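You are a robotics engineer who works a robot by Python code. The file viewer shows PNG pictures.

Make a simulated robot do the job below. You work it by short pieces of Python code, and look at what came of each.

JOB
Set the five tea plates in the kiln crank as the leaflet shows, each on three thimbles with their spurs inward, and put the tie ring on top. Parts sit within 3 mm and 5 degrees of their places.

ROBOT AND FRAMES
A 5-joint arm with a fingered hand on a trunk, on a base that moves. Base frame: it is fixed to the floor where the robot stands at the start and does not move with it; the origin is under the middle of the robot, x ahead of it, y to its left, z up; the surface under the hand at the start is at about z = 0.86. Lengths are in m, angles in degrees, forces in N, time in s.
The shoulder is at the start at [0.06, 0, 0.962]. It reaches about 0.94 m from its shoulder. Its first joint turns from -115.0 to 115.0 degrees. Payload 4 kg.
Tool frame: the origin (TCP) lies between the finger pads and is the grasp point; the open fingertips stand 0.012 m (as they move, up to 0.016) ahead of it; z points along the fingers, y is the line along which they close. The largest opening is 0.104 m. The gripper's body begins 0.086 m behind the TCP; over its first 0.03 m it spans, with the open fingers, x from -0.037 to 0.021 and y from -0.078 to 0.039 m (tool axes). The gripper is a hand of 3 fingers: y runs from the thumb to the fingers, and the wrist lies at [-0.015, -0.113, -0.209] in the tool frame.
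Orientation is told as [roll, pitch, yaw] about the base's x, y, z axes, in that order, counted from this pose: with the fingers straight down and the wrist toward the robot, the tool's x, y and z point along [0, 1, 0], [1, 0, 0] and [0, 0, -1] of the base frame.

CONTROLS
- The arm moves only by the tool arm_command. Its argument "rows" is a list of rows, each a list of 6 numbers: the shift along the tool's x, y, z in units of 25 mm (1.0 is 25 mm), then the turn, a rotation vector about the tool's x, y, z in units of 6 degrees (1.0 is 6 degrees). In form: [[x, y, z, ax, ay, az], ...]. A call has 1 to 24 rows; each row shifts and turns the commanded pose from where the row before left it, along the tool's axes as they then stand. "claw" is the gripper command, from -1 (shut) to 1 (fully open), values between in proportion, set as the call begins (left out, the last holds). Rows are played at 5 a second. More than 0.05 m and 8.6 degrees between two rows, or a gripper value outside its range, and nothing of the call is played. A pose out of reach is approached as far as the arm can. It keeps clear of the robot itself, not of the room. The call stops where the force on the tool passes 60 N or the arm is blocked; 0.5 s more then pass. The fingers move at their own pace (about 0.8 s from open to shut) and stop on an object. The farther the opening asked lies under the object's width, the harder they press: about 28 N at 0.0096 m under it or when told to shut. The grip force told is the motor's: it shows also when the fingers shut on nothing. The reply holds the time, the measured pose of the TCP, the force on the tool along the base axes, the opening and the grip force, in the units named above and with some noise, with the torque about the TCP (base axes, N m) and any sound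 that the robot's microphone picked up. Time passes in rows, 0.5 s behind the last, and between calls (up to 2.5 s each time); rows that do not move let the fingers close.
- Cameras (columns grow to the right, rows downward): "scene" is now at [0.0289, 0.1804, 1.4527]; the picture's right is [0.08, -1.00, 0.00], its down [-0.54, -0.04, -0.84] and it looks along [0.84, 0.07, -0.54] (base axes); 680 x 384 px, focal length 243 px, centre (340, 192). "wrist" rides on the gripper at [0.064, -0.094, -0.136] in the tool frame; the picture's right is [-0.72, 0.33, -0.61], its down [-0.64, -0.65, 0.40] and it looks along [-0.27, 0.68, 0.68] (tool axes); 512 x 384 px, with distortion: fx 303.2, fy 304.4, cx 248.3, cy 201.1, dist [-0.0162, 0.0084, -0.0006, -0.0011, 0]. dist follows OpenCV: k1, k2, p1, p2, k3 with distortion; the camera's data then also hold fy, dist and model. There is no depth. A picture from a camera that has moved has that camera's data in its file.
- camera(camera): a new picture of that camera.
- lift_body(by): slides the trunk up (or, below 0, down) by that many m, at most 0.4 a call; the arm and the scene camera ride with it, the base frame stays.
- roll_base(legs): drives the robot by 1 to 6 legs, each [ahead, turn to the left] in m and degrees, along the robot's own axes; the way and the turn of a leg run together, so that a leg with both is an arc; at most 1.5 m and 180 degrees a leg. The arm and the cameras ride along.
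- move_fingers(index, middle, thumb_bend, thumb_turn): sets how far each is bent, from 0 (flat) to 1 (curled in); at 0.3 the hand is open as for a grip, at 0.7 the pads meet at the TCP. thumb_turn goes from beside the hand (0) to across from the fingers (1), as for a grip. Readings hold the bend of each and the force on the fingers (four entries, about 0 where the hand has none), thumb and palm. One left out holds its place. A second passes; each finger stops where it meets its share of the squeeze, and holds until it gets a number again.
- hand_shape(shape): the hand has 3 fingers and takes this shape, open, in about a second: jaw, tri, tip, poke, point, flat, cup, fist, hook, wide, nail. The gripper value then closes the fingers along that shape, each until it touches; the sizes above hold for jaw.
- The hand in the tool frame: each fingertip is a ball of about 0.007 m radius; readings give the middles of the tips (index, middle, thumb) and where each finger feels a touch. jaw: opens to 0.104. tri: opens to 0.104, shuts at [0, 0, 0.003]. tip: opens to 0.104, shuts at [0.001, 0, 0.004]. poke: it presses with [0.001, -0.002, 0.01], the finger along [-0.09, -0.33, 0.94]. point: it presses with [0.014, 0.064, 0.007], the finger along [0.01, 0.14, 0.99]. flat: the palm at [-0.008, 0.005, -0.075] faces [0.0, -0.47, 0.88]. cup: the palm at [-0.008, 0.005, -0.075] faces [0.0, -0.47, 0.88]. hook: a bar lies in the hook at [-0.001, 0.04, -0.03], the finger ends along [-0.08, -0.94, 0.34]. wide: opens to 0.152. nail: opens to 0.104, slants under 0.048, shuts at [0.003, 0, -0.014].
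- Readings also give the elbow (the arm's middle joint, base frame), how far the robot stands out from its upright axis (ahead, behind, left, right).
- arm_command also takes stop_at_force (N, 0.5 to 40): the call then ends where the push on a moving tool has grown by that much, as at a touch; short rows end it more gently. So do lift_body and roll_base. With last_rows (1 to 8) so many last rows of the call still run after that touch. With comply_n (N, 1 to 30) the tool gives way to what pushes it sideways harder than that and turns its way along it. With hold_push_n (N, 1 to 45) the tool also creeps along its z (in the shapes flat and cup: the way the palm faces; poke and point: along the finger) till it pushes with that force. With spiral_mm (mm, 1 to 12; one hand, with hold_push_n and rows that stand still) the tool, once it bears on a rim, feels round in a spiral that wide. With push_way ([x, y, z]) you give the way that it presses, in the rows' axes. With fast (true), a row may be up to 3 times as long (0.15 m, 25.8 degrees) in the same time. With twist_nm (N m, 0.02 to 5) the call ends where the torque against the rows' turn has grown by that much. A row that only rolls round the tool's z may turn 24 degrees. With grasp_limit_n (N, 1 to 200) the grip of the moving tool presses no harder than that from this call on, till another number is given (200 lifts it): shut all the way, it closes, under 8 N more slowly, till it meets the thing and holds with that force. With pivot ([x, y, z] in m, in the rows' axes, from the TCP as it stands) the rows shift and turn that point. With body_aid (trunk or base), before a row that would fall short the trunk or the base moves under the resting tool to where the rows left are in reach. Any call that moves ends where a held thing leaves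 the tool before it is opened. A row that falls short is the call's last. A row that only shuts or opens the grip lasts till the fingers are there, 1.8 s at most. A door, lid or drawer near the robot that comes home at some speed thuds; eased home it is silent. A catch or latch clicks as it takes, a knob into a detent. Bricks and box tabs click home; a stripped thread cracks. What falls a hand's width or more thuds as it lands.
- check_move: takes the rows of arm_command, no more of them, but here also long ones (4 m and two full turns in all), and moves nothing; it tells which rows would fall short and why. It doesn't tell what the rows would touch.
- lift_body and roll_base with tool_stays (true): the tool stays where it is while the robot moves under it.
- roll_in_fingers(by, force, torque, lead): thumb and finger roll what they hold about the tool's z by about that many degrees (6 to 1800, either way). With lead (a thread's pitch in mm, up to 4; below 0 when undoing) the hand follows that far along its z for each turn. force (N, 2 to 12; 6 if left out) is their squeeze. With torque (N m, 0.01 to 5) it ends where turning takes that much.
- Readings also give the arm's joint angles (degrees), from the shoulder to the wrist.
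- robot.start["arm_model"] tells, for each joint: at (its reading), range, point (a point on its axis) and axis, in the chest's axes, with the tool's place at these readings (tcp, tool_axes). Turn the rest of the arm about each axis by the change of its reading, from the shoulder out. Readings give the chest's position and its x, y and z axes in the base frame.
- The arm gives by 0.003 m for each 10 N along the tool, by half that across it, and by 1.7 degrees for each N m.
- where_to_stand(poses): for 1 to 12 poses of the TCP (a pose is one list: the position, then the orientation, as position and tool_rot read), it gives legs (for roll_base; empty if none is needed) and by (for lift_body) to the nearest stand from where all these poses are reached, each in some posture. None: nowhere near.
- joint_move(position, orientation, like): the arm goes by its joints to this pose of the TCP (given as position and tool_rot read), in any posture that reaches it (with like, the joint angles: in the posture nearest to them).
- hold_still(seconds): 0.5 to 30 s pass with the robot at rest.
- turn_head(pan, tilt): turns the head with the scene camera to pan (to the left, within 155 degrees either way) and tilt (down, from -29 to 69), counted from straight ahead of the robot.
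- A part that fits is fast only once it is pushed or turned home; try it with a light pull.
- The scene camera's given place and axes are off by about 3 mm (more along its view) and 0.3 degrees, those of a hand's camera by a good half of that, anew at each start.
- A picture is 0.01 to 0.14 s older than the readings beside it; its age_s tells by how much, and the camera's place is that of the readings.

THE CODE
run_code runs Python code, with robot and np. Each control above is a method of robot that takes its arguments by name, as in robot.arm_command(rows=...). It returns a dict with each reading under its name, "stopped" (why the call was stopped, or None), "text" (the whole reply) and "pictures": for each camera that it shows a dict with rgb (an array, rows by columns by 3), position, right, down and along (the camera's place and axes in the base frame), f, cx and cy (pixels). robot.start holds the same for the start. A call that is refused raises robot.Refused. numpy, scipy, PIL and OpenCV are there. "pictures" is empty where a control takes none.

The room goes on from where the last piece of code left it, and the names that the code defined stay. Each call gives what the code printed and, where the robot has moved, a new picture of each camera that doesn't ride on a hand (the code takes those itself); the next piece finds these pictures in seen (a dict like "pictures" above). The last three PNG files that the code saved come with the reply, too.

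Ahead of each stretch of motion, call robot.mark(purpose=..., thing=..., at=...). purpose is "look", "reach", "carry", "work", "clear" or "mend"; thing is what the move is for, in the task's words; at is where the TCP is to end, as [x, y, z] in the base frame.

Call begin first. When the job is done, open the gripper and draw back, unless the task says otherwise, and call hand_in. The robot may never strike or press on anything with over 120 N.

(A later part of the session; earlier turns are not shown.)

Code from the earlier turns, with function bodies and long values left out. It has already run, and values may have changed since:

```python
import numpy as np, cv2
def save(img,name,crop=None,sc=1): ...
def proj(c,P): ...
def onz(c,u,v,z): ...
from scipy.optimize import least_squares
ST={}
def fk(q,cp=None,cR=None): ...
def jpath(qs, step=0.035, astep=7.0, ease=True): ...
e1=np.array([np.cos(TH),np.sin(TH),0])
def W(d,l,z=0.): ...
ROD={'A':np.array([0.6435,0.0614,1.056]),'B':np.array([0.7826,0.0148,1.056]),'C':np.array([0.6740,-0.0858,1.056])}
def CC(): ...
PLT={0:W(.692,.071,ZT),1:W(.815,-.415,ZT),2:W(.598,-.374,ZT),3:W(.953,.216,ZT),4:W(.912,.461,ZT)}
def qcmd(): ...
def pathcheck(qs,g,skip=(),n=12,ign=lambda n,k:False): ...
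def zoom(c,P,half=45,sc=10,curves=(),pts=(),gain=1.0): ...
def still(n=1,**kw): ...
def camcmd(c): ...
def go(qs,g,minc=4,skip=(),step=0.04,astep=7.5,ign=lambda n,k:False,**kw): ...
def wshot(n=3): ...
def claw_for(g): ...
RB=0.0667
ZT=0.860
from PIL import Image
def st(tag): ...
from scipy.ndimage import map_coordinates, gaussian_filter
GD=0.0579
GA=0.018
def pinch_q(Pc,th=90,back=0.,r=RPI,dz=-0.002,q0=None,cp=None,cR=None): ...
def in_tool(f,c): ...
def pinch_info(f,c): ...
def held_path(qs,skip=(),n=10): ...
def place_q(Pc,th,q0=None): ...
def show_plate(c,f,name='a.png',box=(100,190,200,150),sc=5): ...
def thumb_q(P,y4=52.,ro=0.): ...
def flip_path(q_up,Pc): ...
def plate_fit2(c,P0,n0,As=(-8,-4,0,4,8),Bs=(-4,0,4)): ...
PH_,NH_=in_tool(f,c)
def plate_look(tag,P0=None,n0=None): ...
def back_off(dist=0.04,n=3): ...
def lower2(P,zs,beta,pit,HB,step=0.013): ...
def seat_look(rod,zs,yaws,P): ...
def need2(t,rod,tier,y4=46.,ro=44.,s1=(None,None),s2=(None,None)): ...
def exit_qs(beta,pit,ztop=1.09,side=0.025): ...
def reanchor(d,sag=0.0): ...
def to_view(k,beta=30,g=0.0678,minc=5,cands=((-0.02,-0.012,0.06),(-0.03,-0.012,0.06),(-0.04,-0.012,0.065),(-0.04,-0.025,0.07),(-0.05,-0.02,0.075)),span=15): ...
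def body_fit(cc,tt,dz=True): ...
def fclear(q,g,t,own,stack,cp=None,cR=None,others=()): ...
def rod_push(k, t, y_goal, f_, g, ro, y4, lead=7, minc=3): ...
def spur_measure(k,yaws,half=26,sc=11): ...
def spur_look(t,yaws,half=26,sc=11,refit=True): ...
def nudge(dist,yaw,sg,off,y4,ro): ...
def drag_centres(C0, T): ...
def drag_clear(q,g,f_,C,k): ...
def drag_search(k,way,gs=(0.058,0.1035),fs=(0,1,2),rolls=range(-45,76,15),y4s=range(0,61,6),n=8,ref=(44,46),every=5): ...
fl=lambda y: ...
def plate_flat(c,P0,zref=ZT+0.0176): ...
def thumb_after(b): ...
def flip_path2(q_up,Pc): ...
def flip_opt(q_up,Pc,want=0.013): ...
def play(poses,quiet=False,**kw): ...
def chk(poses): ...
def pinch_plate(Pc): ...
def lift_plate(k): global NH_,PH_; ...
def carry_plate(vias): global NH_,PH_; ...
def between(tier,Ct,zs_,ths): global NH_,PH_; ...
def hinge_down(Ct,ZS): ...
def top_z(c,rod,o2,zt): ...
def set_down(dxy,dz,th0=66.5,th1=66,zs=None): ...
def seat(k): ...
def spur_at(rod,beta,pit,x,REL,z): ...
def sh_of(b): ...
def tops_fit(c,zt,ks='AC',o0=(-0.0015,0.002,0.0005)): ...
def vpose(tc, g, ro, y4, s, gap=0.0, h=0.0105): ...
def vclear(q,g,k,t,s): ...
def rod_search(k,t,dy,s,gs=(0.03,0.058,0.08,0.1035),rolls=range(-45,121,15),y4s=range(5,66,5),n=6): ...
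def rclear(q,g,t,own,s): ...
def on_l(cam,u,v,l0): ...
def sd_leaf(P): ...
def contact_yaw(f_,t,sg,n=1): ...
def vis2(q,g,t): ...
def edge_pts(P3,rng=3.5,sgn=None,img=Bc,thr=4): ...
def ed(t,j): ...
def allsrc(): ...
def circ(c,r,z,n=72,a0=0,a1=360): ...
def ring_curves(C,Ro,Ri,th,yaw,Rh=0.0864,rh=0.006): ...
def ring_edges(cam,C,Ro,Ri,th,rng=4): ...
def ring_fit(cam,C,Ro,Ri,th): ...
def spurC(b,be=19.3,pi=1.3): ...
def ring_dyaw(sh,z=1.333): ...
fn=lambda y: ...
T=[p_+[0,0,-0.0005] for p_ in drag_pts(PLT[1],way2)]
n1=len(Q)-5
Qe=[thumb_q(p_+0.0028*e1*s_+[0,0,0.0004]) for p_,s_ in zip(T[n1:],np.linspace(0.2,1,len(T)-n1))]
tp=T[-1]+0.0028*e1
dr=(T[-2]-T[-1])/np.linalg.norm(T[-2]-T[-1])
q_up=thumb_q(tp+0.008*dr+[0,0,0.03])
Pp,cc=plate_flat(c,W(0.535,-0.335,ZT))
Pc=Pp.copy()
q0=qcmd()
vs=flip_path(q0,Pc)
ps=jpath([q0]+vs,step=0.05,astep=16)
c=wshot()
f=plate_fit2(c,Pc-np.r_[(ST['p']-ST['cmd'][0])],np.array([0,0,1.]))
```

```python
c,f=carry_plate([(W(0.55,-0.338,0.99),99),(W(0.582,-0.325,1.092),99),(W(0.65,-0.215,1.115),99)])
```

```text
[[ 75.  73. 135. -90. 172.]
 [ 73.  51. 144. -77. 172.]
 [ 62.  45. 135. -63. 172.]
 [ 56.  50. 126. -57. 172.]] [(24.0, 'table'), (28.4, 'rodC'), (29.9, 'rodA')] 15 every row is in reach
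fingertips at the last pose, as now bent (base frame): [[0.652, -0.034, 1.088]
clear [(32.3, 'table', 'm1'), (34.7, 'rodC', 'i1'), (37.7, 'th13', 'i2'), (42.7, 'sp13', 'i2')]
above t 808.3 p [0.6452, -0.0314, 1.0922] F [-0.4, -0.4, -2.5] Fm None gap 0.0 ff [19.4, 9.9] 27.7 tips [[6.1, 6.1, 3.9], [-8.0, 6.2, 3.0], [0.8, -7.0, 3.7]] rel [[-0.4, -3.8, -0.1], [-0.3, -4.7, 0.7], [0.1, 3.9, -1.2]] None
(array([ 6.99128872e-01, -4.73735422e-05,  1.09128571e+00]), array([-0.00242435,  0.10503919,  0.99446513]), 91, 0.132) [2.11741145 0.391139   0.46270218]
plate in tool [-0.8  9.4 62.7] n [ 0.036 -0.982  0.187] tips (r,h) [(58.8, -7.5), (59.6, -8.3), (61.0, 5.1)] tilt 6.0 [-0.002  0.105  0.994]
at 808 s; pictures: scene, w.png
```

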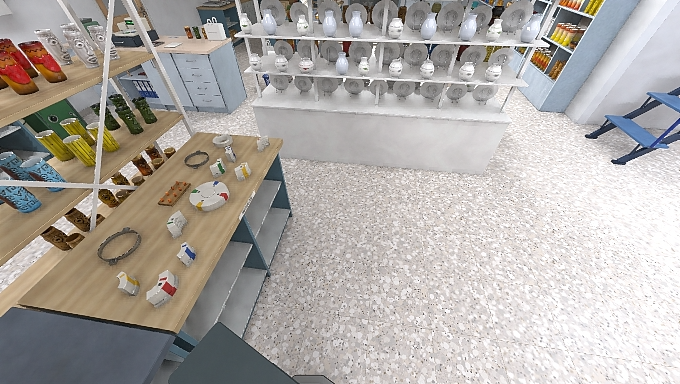

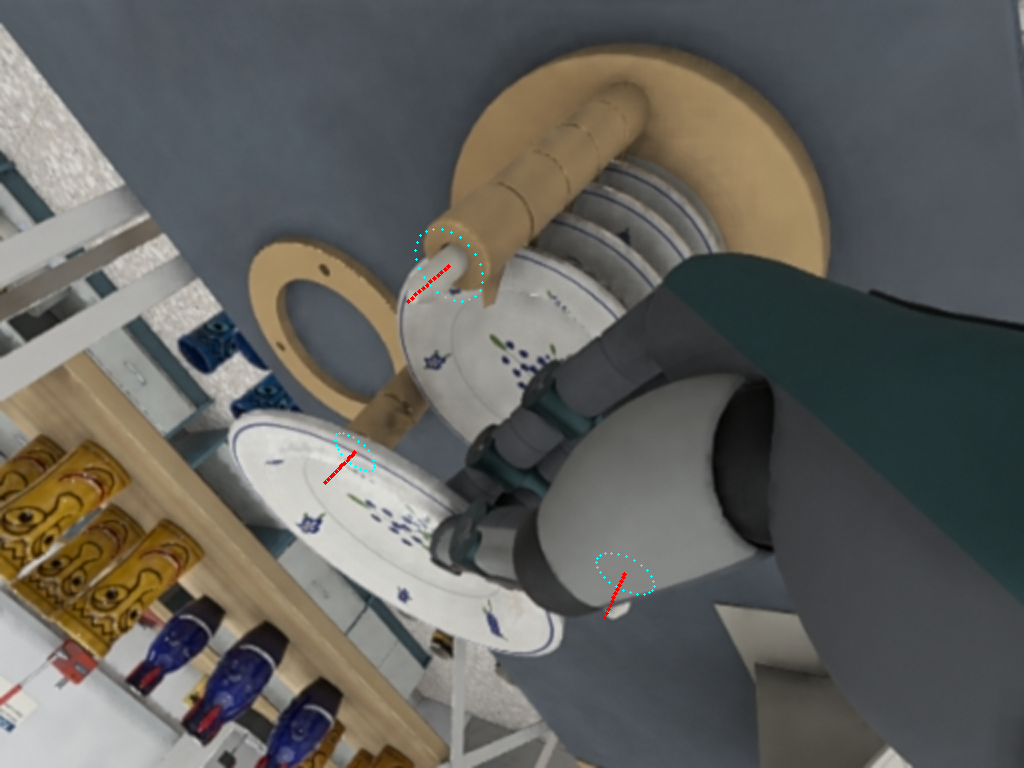

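```python
cam=camcmd(c); cam['rgb']=c['rgb']
oA=onz(cam,617/2,607/2,1.056)-ROD['A']; print('A tip',oA*1e3)
o4=tops_fit(c,1.0333,ks='C',o0=(-0.004,0.0,-0.001))
ims=[zoom(cam,np.r_[ROD[k_][:2],1.04][None],36,8,curves=[circ(ROD[k_][:2]+o4[:2],0.0128,1.0333+o4[2],40),circ(ROD[k_][:2]+o4[:2],0.0128,1.0033+o4[2],40),circ(ROD[k_][:2]+o4[:2],0.002,1.056+o4[2],12)]) for k_ in 'CAB']
Image.fromarray(np.hstack(ims)).save('a.png')
```

```text
A tip [ -8.29387225 -10.34745413   0.        ]
{'C': 16} 0.09 [-1.9 -1.9 -3. ]
at 808 s; pictures: a.png
```

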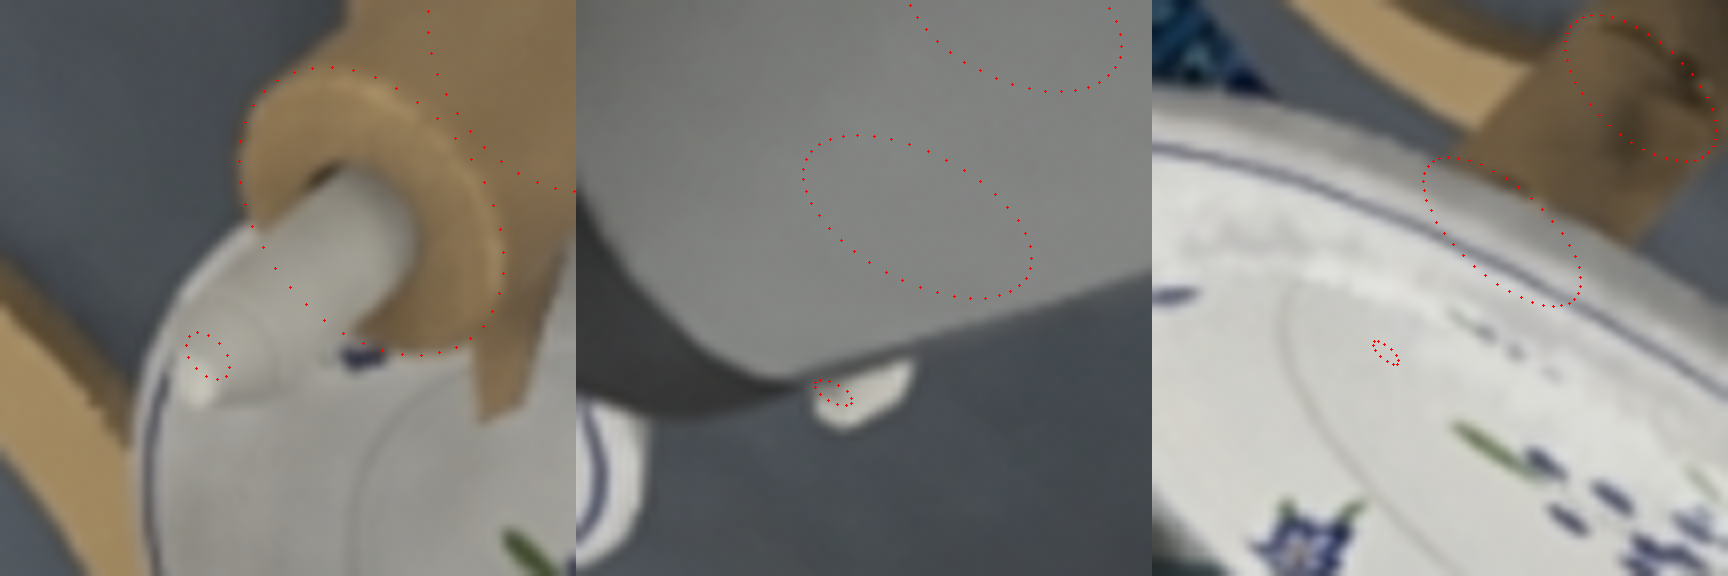

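```python
ZS=1.0205; o_=np.array([-0.0025,-0.0013]); Ct=CC()[:2]+o_
vs=[]; q=qcmd()
for z_,th in ((1.076,96.5),(ZS+0.042,93.5)):
    q=place_q(np.r_[Ct,z_],th,q); vs.append(q)
print(held_path([qcmd()]+vs)); go(vs,0.005,minc=10,step=0.018,quiet=True); st('between')
c=wshot(); p,R=c['cmd']; f=plate_fit2(c,p+R@PH_,R@NH_); print(f,c['dev']); pinch_info(f,c); PH_,NH_=in_tool(f,c)
cam=camcmd(c); cam['rgb']=c['rgb']; o4=tops_fit(c,1.0333,ks='AC',o0=(-0.0025,-0.0015,-0.002)); print('plate - crank',((f[0][:2]-CC()[:2]-o4[:2])*1e3).round(1))
ims=[zoom(cam,np.r_[ROD[k_][:2],1.04][None],36,8,curves=[circ(ROD[k_][:2]+o4[:2],0.0128,1.0333+o4[2],40),circ(ROD[k_][:2]+o4[:2],0.0128,1.0033+o4[2],40),circ(ROD[k_][:2]+o4[:2],0.002,1.0575+o4[2],12)]) for k_ in 'CAB']
Image.fromarray(np.hstack(ims)).save('a.png'); save(c['rgb'],'w.png',sc=2)
```

```text
[(10.8, 'rodA'), (14.0, 'rodB'), (17.4, 'rodC')]
clear [(30.8, 'th13', 'i1'), (31.2, 'pl4', 'm2'), (37.4, 'rodC', 'i1'), (44.1, 'sp13', 'i1')]
between t 809.2 p [0.6415, -0.0317, 1.0679] F [-0.1, 0.2, -1.9] Fm None gap 0.0 ff [19.3, 10.4] 28.3 tips [[7.2, 4.8, 3.5], [-10.0, 6.2, 2.6], [0.8, -7.0, 3.7]] rel [[-0.5, -2.9, 0.7], [-0.9, -5.0, 0.3], [-0.4, 4.4, -1.8]] None
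(array([ 0.69633778, -0.00195145,  1.06186897]), array([0.06669501, 0.16253073, 0.98444682]), 84, 0.007) [ 0.70897977  0.80981492 -0.47686328]
plate in tool [-0.8 10.  62.3] n [ 0.013 -0.98   0.198] tips (r,h) [(59.3, -6.4), (60.0, -8.2), (60.9, 5.1)] tilt 10.1 [0.067 0.163 0.984]
{'A': 9, 'C': 9} 0.09 [-1.1 -2.3 -2.1]
plate - crank [-1.6  0.8]
at 809 s; pictures: scene, a.png, w.png
```

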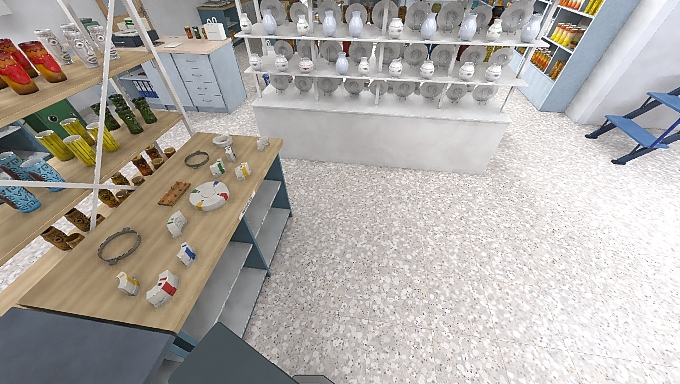

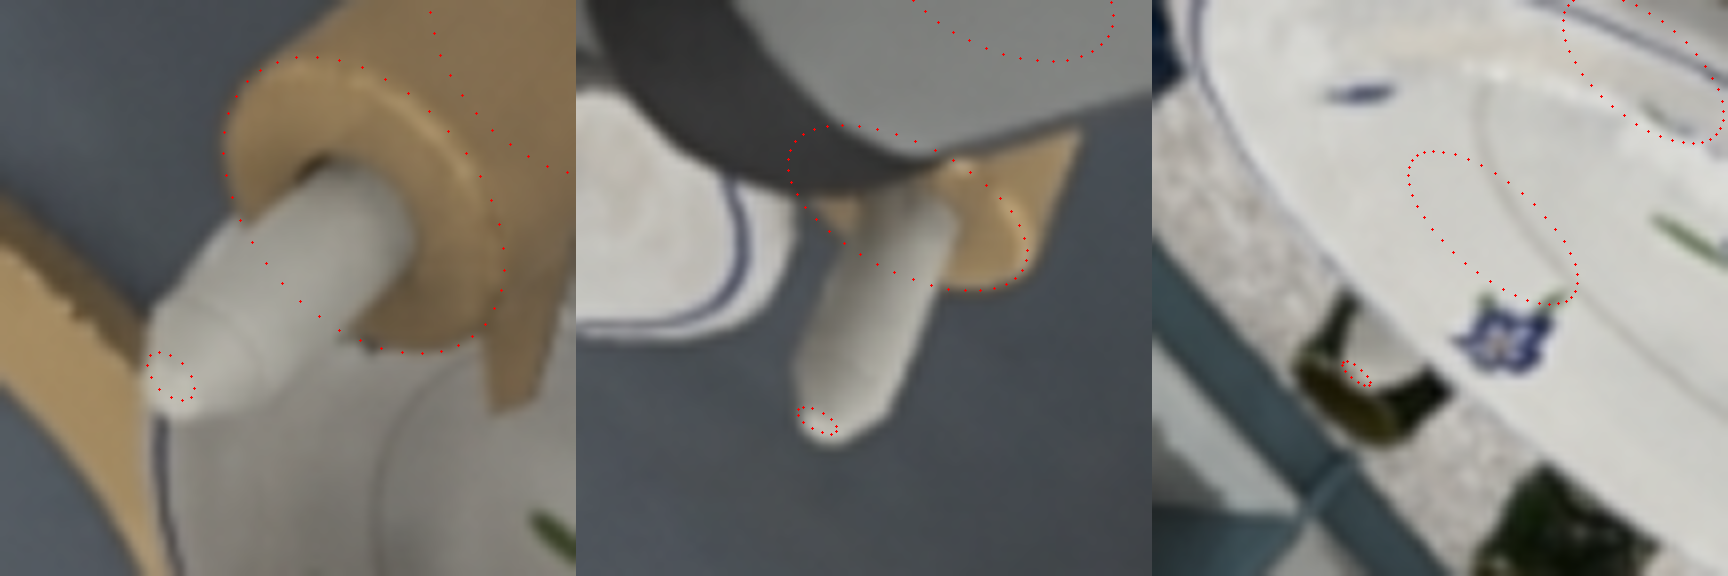

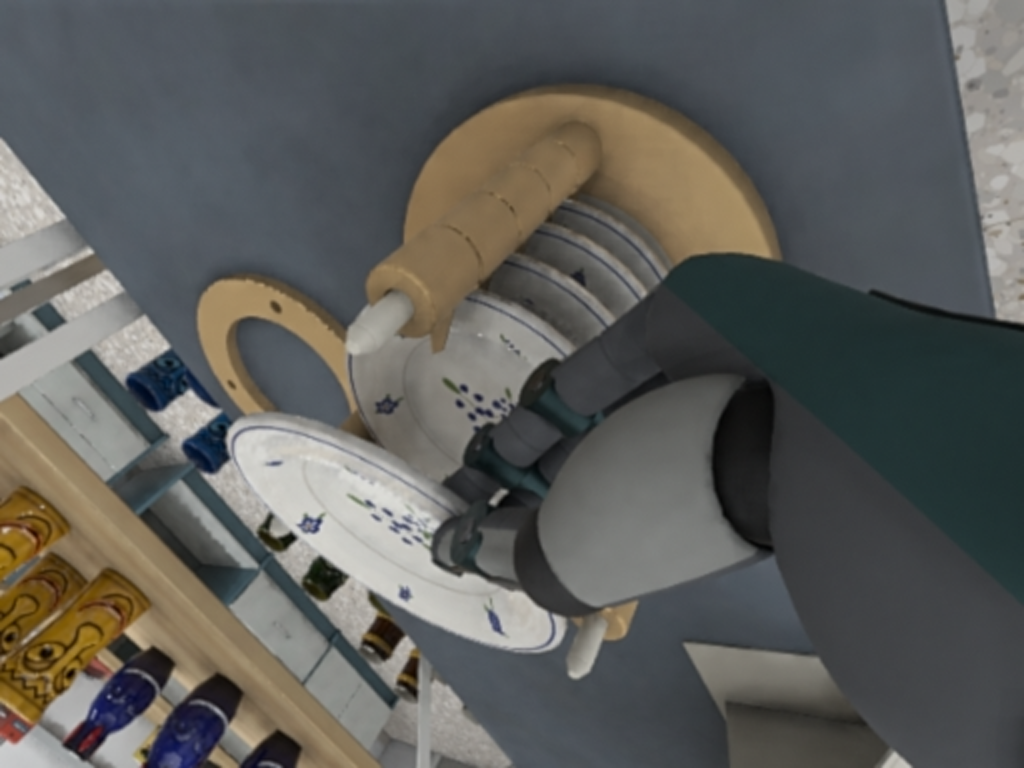

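```python
o_=o4[:2].copy(); ZS=1.0224+o4[2]; Ct=CC()[:2]+o_+[-0.0008,0.0008]
c,f,o2=hinge_down(Ct,ZS); o4=tops_fit(c,1.0333,ks='AC',o0=o4); print('plate - crank',((f[0][:2]-CC()[:2]-o4[:2])*1e3).round(1),f[0][2]-o4[2])
```

```text
hinge t 811.5 p [0.6439, -0.0349, 1.0293] F [0.3, -0.1, 0.5] Fm None gap 0.0 ff [7.9, 4.1] 12.0 tips [[6.5, 6.9, 3.8], [-11.1, 8.0, 3.5], [-0.2, -5.6, 3.3]] rel [[-1.2, -2.6, -0.8], [0.2, -3.5, -1.7], [-0.2, 4.0, 2.1]] None
hinge centre-crank [ 0.3 -0.2] rods [-1.1 -2.3] z 1.023 (114, 0.0) dev [-0.6  0.5  0.2]
plate in tool [  0.5 -21.3  59.8] n [ 0.023 -0.941 -0.336] tips (r,h) [(62.5, -7.5), (63.8, -8.9), (58.4, 4.2)] tilt 4.4 [0.023 0.074 0.997]
{'A': 0, 'C': 9} 0.14 [-3.6 -3.5  3.8]
plate - crank [2.8 1. ] 1.0192377553253087
at 811 s; pictures: scene, a.png
```

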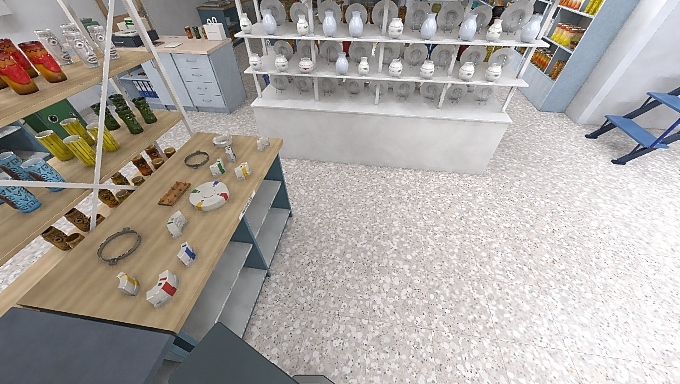

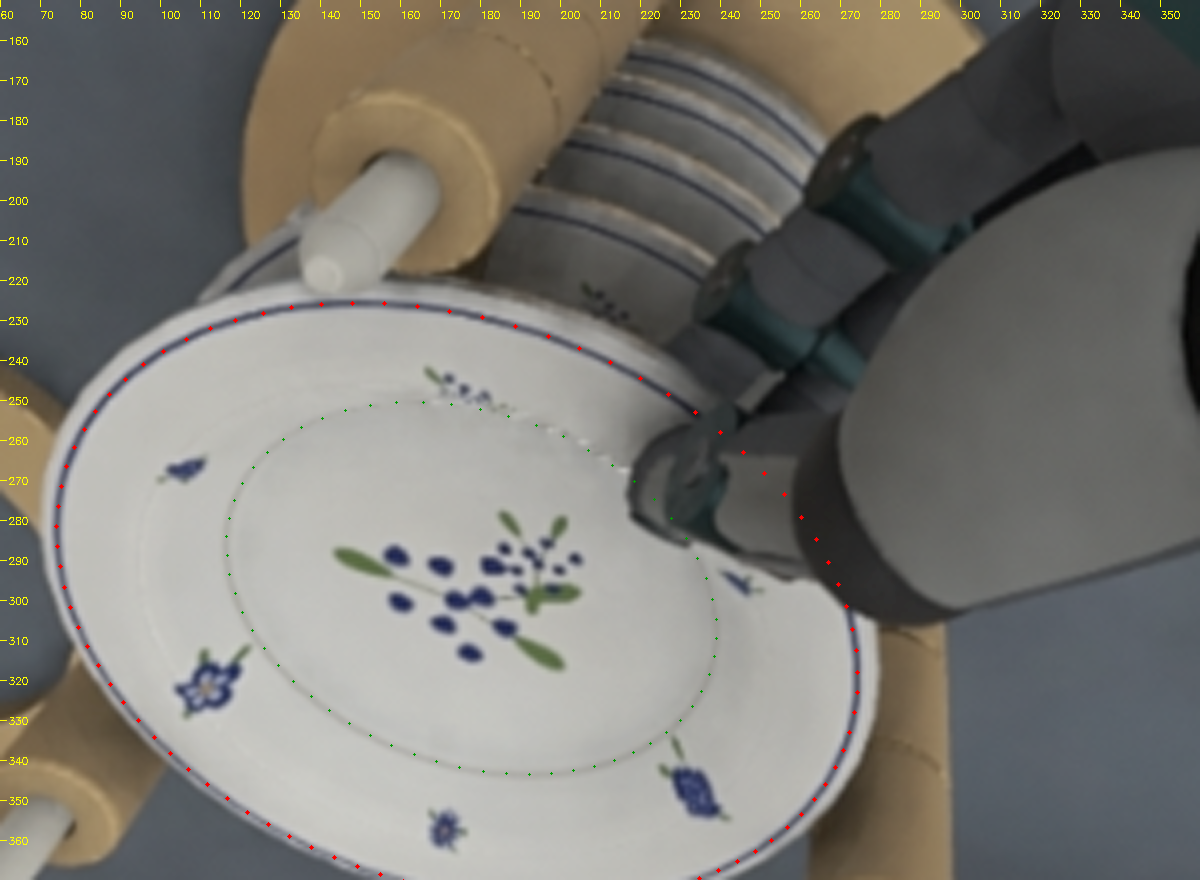

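```python
def crank_fit(c,o0,zt=1.0333,show=True):
    cam=camcmd(c); cam['rgb']=c['rgb']; L_=c['rgb'].astype(float); Rm=L_[...,0]-L_[...,2]; o=np.array(o0,float); cp_=np.array(cam['position'])
    for rng in (4,2):
        obs=[]
        for k_ in 'ABC':
            cand=[]
            for a_ in np.radians(np.arange(0,360,6)):
                d_=np.array([np.cos(a_),np.sin(a_),0]); Pq=np.r_[ROD[k_][:2],zt]
                if d_@(Pq-cp_)>0.01: cand.append((Pq+0.0128*d_,np.cross([0,0,1.],d_),d_))
            v_=(ROD[k_]-cp_)*[1,1,0]; dist=np.linalg.norm(v_); v_/=dist; sd=np.cross([0,0,1.],v_); al=0.0128/dist
            for sg in (1,-1):
                d_=sg*sd*np.sqrt(1-al*al)-v_*al
                for z_ in np.arange(zt-0.055,zt-0.002,0.003): cand.append((np.r_[ROD[k_][:2],z_]+0.0128*d_,np.array([0,0,1.]),d_))
            for P_,t3,d_ in cand:
                p0=proj(cam,P_+o)[0]; t_=proj(cam,P_+o+0.0005*t3)[0]-p0; n_=np.array([t_[1],-t_[0]]); n_/=np.linalg.norm(n_)
                if n_@(proj(cam,P_+o+0.001*d_)[0]-p0)<0: n_=-n_
                s_=np.arange(-rng-2,rng+2,0.25); X=p0+s_[:,None]*n_
                if X.min()<1 or X[:,0].max()>510 or X[:,1].max()>382: continue
                v=map_coordinates(Rm,X.T[::-1],order=1); g=-np.gradient(gaussian_filter(v,2)); i=np.argmax(g)
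                if g[i]>2.0 and v[0]>28 and v[-1]<15 and abs(s_[i])<rng: obs.append((k_,P_,n_,X[i]))
        fn=lambda o:np.array([(proj(cam,P_+o)[0]-X_)@n_ for k_,P_,n_,X_ in obs])
        sol=least_squares(fn,o,loss='cauchy',f_scale=0.4,x_scale=1e-3); o=sol.x
    print({k_:sum(1 for x_ in obs if x_[0]==k_) for k_ in 'ABC'},np.median(np.abs(sol.fun)).round(2),(o*1e3).round(1))
    if show:
        cur=[circ(ROD[k_][:2]+o[:2],0.0128,zt+o[2],40) for k_ in 'ABC']+[circ(CC()[:2]+o[:2],RB,z_+o[2]+0.0012,120) for z_ in (0.9025,0.9325,0.9625,0.9925)]
        Image.fromarray(zoom(cam,np.r_[CC()[:2]+[-0.01,-0.01],1.02][None],140,4,curves=cur)).save('a.png')
    return o
o4=crank_fit(c,np.r_[o_,-0.002]); print('plate - crank',((f[0][:2]-CC()[:2]-o4[:2])*1e3).round(1),f[0][2]-o4[2])
```

```text
{'A': 21, 'B': 24, 'C': 19} 0.26 [-1.1 -1.6 -0.9]
plate - crank [ 0.3 -0.9] 1.0239038902984663
at 811 s; pictures: a.png
```

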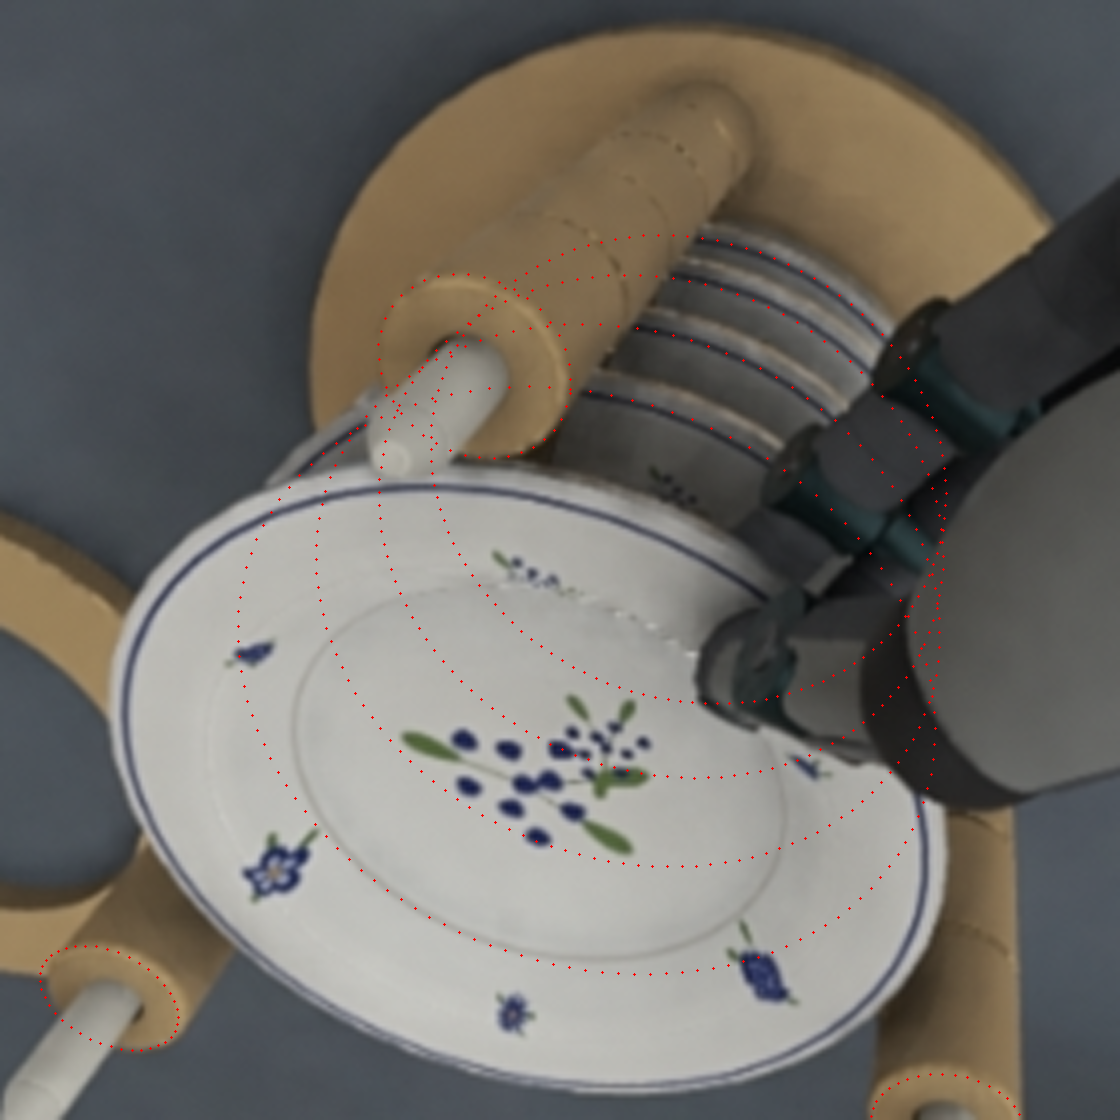

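```python
c,f,o2=set_down(np.array([-0.0003,0.0005]),-0.0048); o4=crank_fit(c,o4); print('plate - crank',((f[0][:2]-CC()[:2]-o4[:2])*1e3).round(1),f[0][2]-o4[2])
```

```text
down t 812.9 p [0.6445, -0.0353, 1.0228] F [-0.3, 0.8, 0.5] Fm None gap 0.0 ff [5.7, 3.0] 8.7 tips [[6.7, 7.8, 4.0], [-11.1, 8.0, 3.5], [0.2, -7.1, 3.5]] rel [[0.9, -4.3, -1.5], [-0.3, -5.0, -1.1], [-0.7, 5.3, 1.5]] None
down centre-crank [0.4 0.3] rods [-1.1 -2.3] z 1.0206 (116, 0.002) dev [-2.6  0.9  0.6]
plate in tool [  1.  -24.5  58.7] n [ 0.056 -0.921 -0.386] tips (r,h) [(63.3, -8.3), (64.5, -9.3), (57.7, 5.2)] tilt 1.5 [0.01  0.025 1.   ]
{'A': 19, 'B': 25, 'C': 15} 0.33 [-1.4 -0.9 -2.5]
plate - crank [ 0.7 -1.1] 1.023117393405399
at 813 s; pictures: scene, a.png
```

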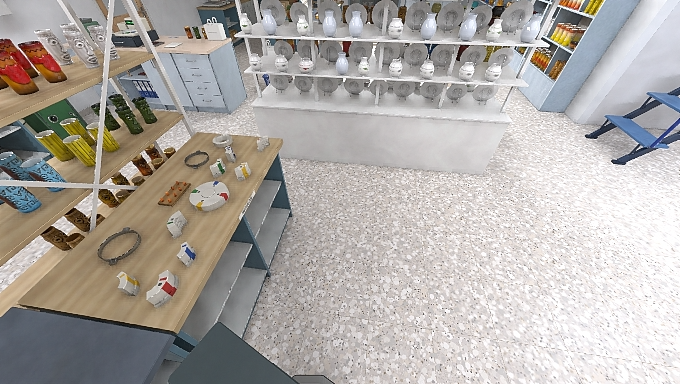

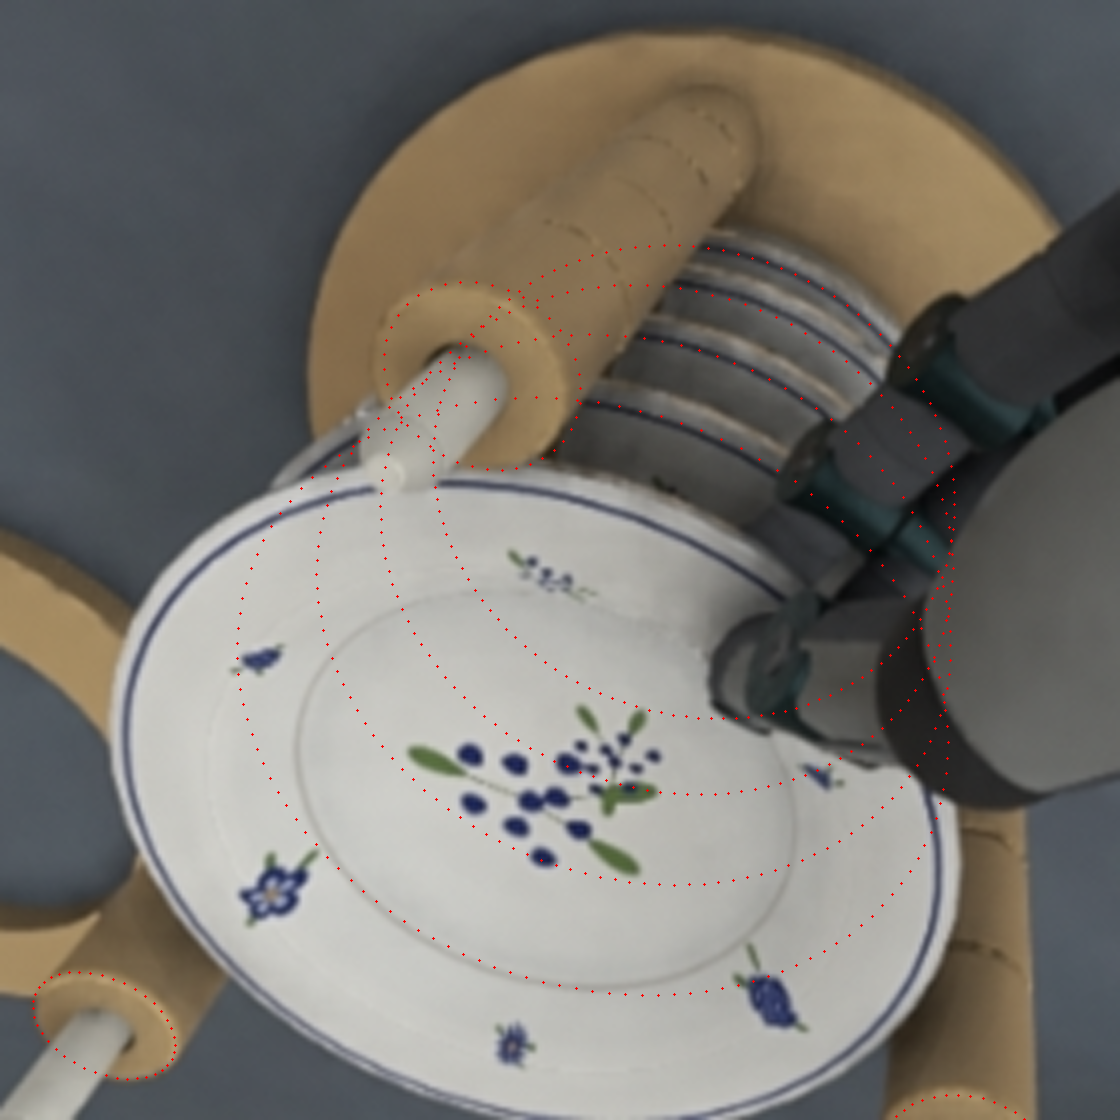

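```python
c,f,o2=set_down(np.array([-0.0002,0.0002]),-0.0011,th0=66,th1=66)
assert np.degrees(np.arccos(f[1][2]))<1.6
robot.mark(purpose='clear',thing='tea plate',at=list(map(float,ST['cmd'][0]-[0.037,0.016,0])))
still(2,claw=claw_for(0.0105)); st('open')
c,f,o2=plate_look('released',np.r_[Ct[:2],ZS],np.array([0,0,1.])); o4=crank_fit(c,o4); print('plate - crank',((f[0][:2]-CC()[:2]-o4[:2])*1e3).round(1),f[0][2]-o4[2])
```

```text
down t 813.5 p [0.6451, -0.0341, 1.0225] F [-0.2, -1.0, 0.1] Fm None gap 0.0 ff [5.7, 2.7] 9.1 tips [[6.7, 7.8, 4.0], [-11.1, 8.0, 3.5], [0.2, -7.1, 3.5]] rel [[0.5, -3.9, -2.1], [-0.1, -4.5, -0.5], [0.0, 4.9, 1.8]] None
down centre-crank [0.1 0.5] rods [-1.1 -2.3] z 1.0204 (115, 0.001) dev [-0.1 -1.2  0.3]
plate in tool [  1.  -25.3  58.3] n [ 0.066 -0.916 -0.396] tips (r,h) [(63.3, -8.4), (64.6, -9.5), (57.5, 5.0)] tilt 0.7 [0.005 0.011 1.   ]
t 814.6 p [0.645, -0.0344, 1.0222] rot [9.8, 66.1, -139.9] F [0.0, 0.0, -0.8] gap 0.0097 grip 0.1 stop None
open t 814.6 p [0.645, -0.0344, 1.0222] F [0.0, 0.0, -0.8] Fm [0.19, -0.2, 0.4] gap 0.0097 ff [0.0, 0.0] 0.0 tips [[6.5, 13.5, 4.3], [-10.9, 13.3, 4.0], [-0.3, -13.7, 3.6]] rel [None, None, None] None
released centre-crank [0.3 0.7] rods [-1.1 -2.3] z 1.0206 (113, 0.001) dev [-0.7  0.3 -0.2]
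plate in tool [  0.9 -25.6  58.5] n [ 0.067 -0.915 -0.398] tips (r,h) [(65.6, -13.8), (66.4, -14.7), (55.1, 10.9)] tilt 0.5 [0.004 0.008 1.   ]
{'A': 18, 'B': 26, 'C': 21} 0.44 [-2.1 -1.6 -1.3]
plate - crank [1.3 0. ] 1.0219048461125164
at 815 s; pictures: scene, a.png
```

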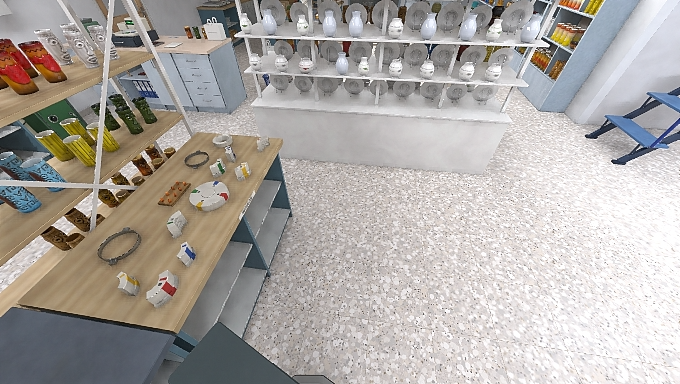

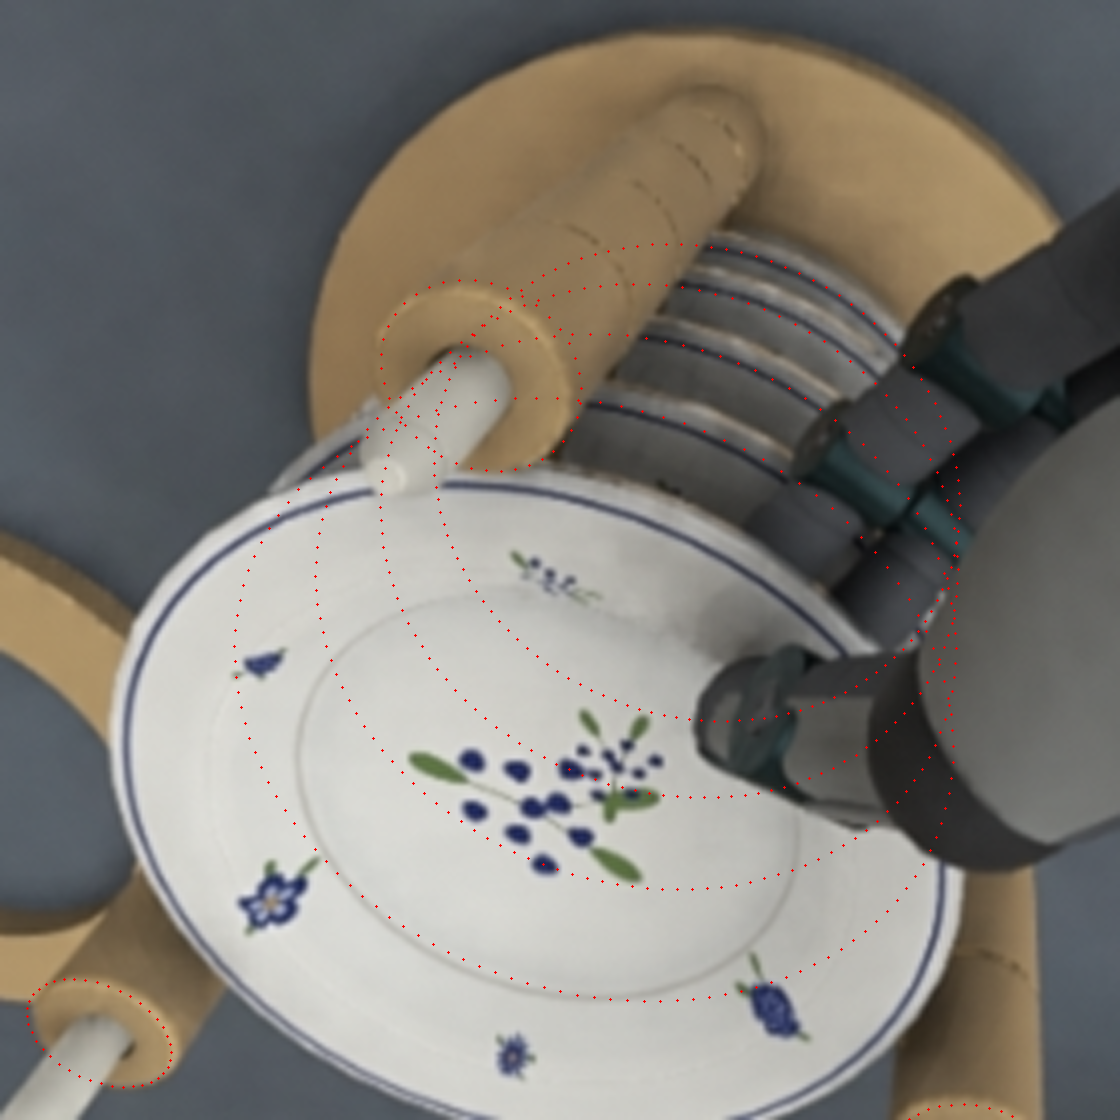

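```python
qs=back_off(); r=play([fk(q) for q in qs]); st('backed')
PLT[1]=np.r_[CC()[:2],1.0050]
c=wshot(6); cB=c; f=plate_fit2(c,np.r_[Ct[:2],ZS],np.array([0,0,1.])); o4=crank_fit(c,o4); print('plate - crank',((f[0][:2]-CC()[:2]-o4[:2])*1e3).round(1),f[0][2]-o4[2],f[1])
save(c['rgb'],'w.png',sc=3)
```

```text
t 815.7 p [0.61, -0.0552, 1.0244] rot [9.9, 65.9, -140.3] F [0.5, 0.2, 0.0] gap 0.0091 grip 0.0 stop None
backed t 815.7 p [0.61, -0.0552, 1.0244] F [0.5, 0.2, 0.0] Fm None gap 0.0091 ff [0.0, 0.0] 0.1 tips [[6.4, 11.6, 4.5], [-11.0, 12.1, 4.4], [-0.4, -13.6, 3.7]] rel [None, None, None] None
{'A': 10, 'B': 3, 'C': 36} 0.19 [-2.1 -2.4  0.9]
plate - crank [1.9 1.1] 1.020069159546035 [0.00343784 0.00818011 0.99996063]
at 816 s; pictures: scene, a.png, w.png
```

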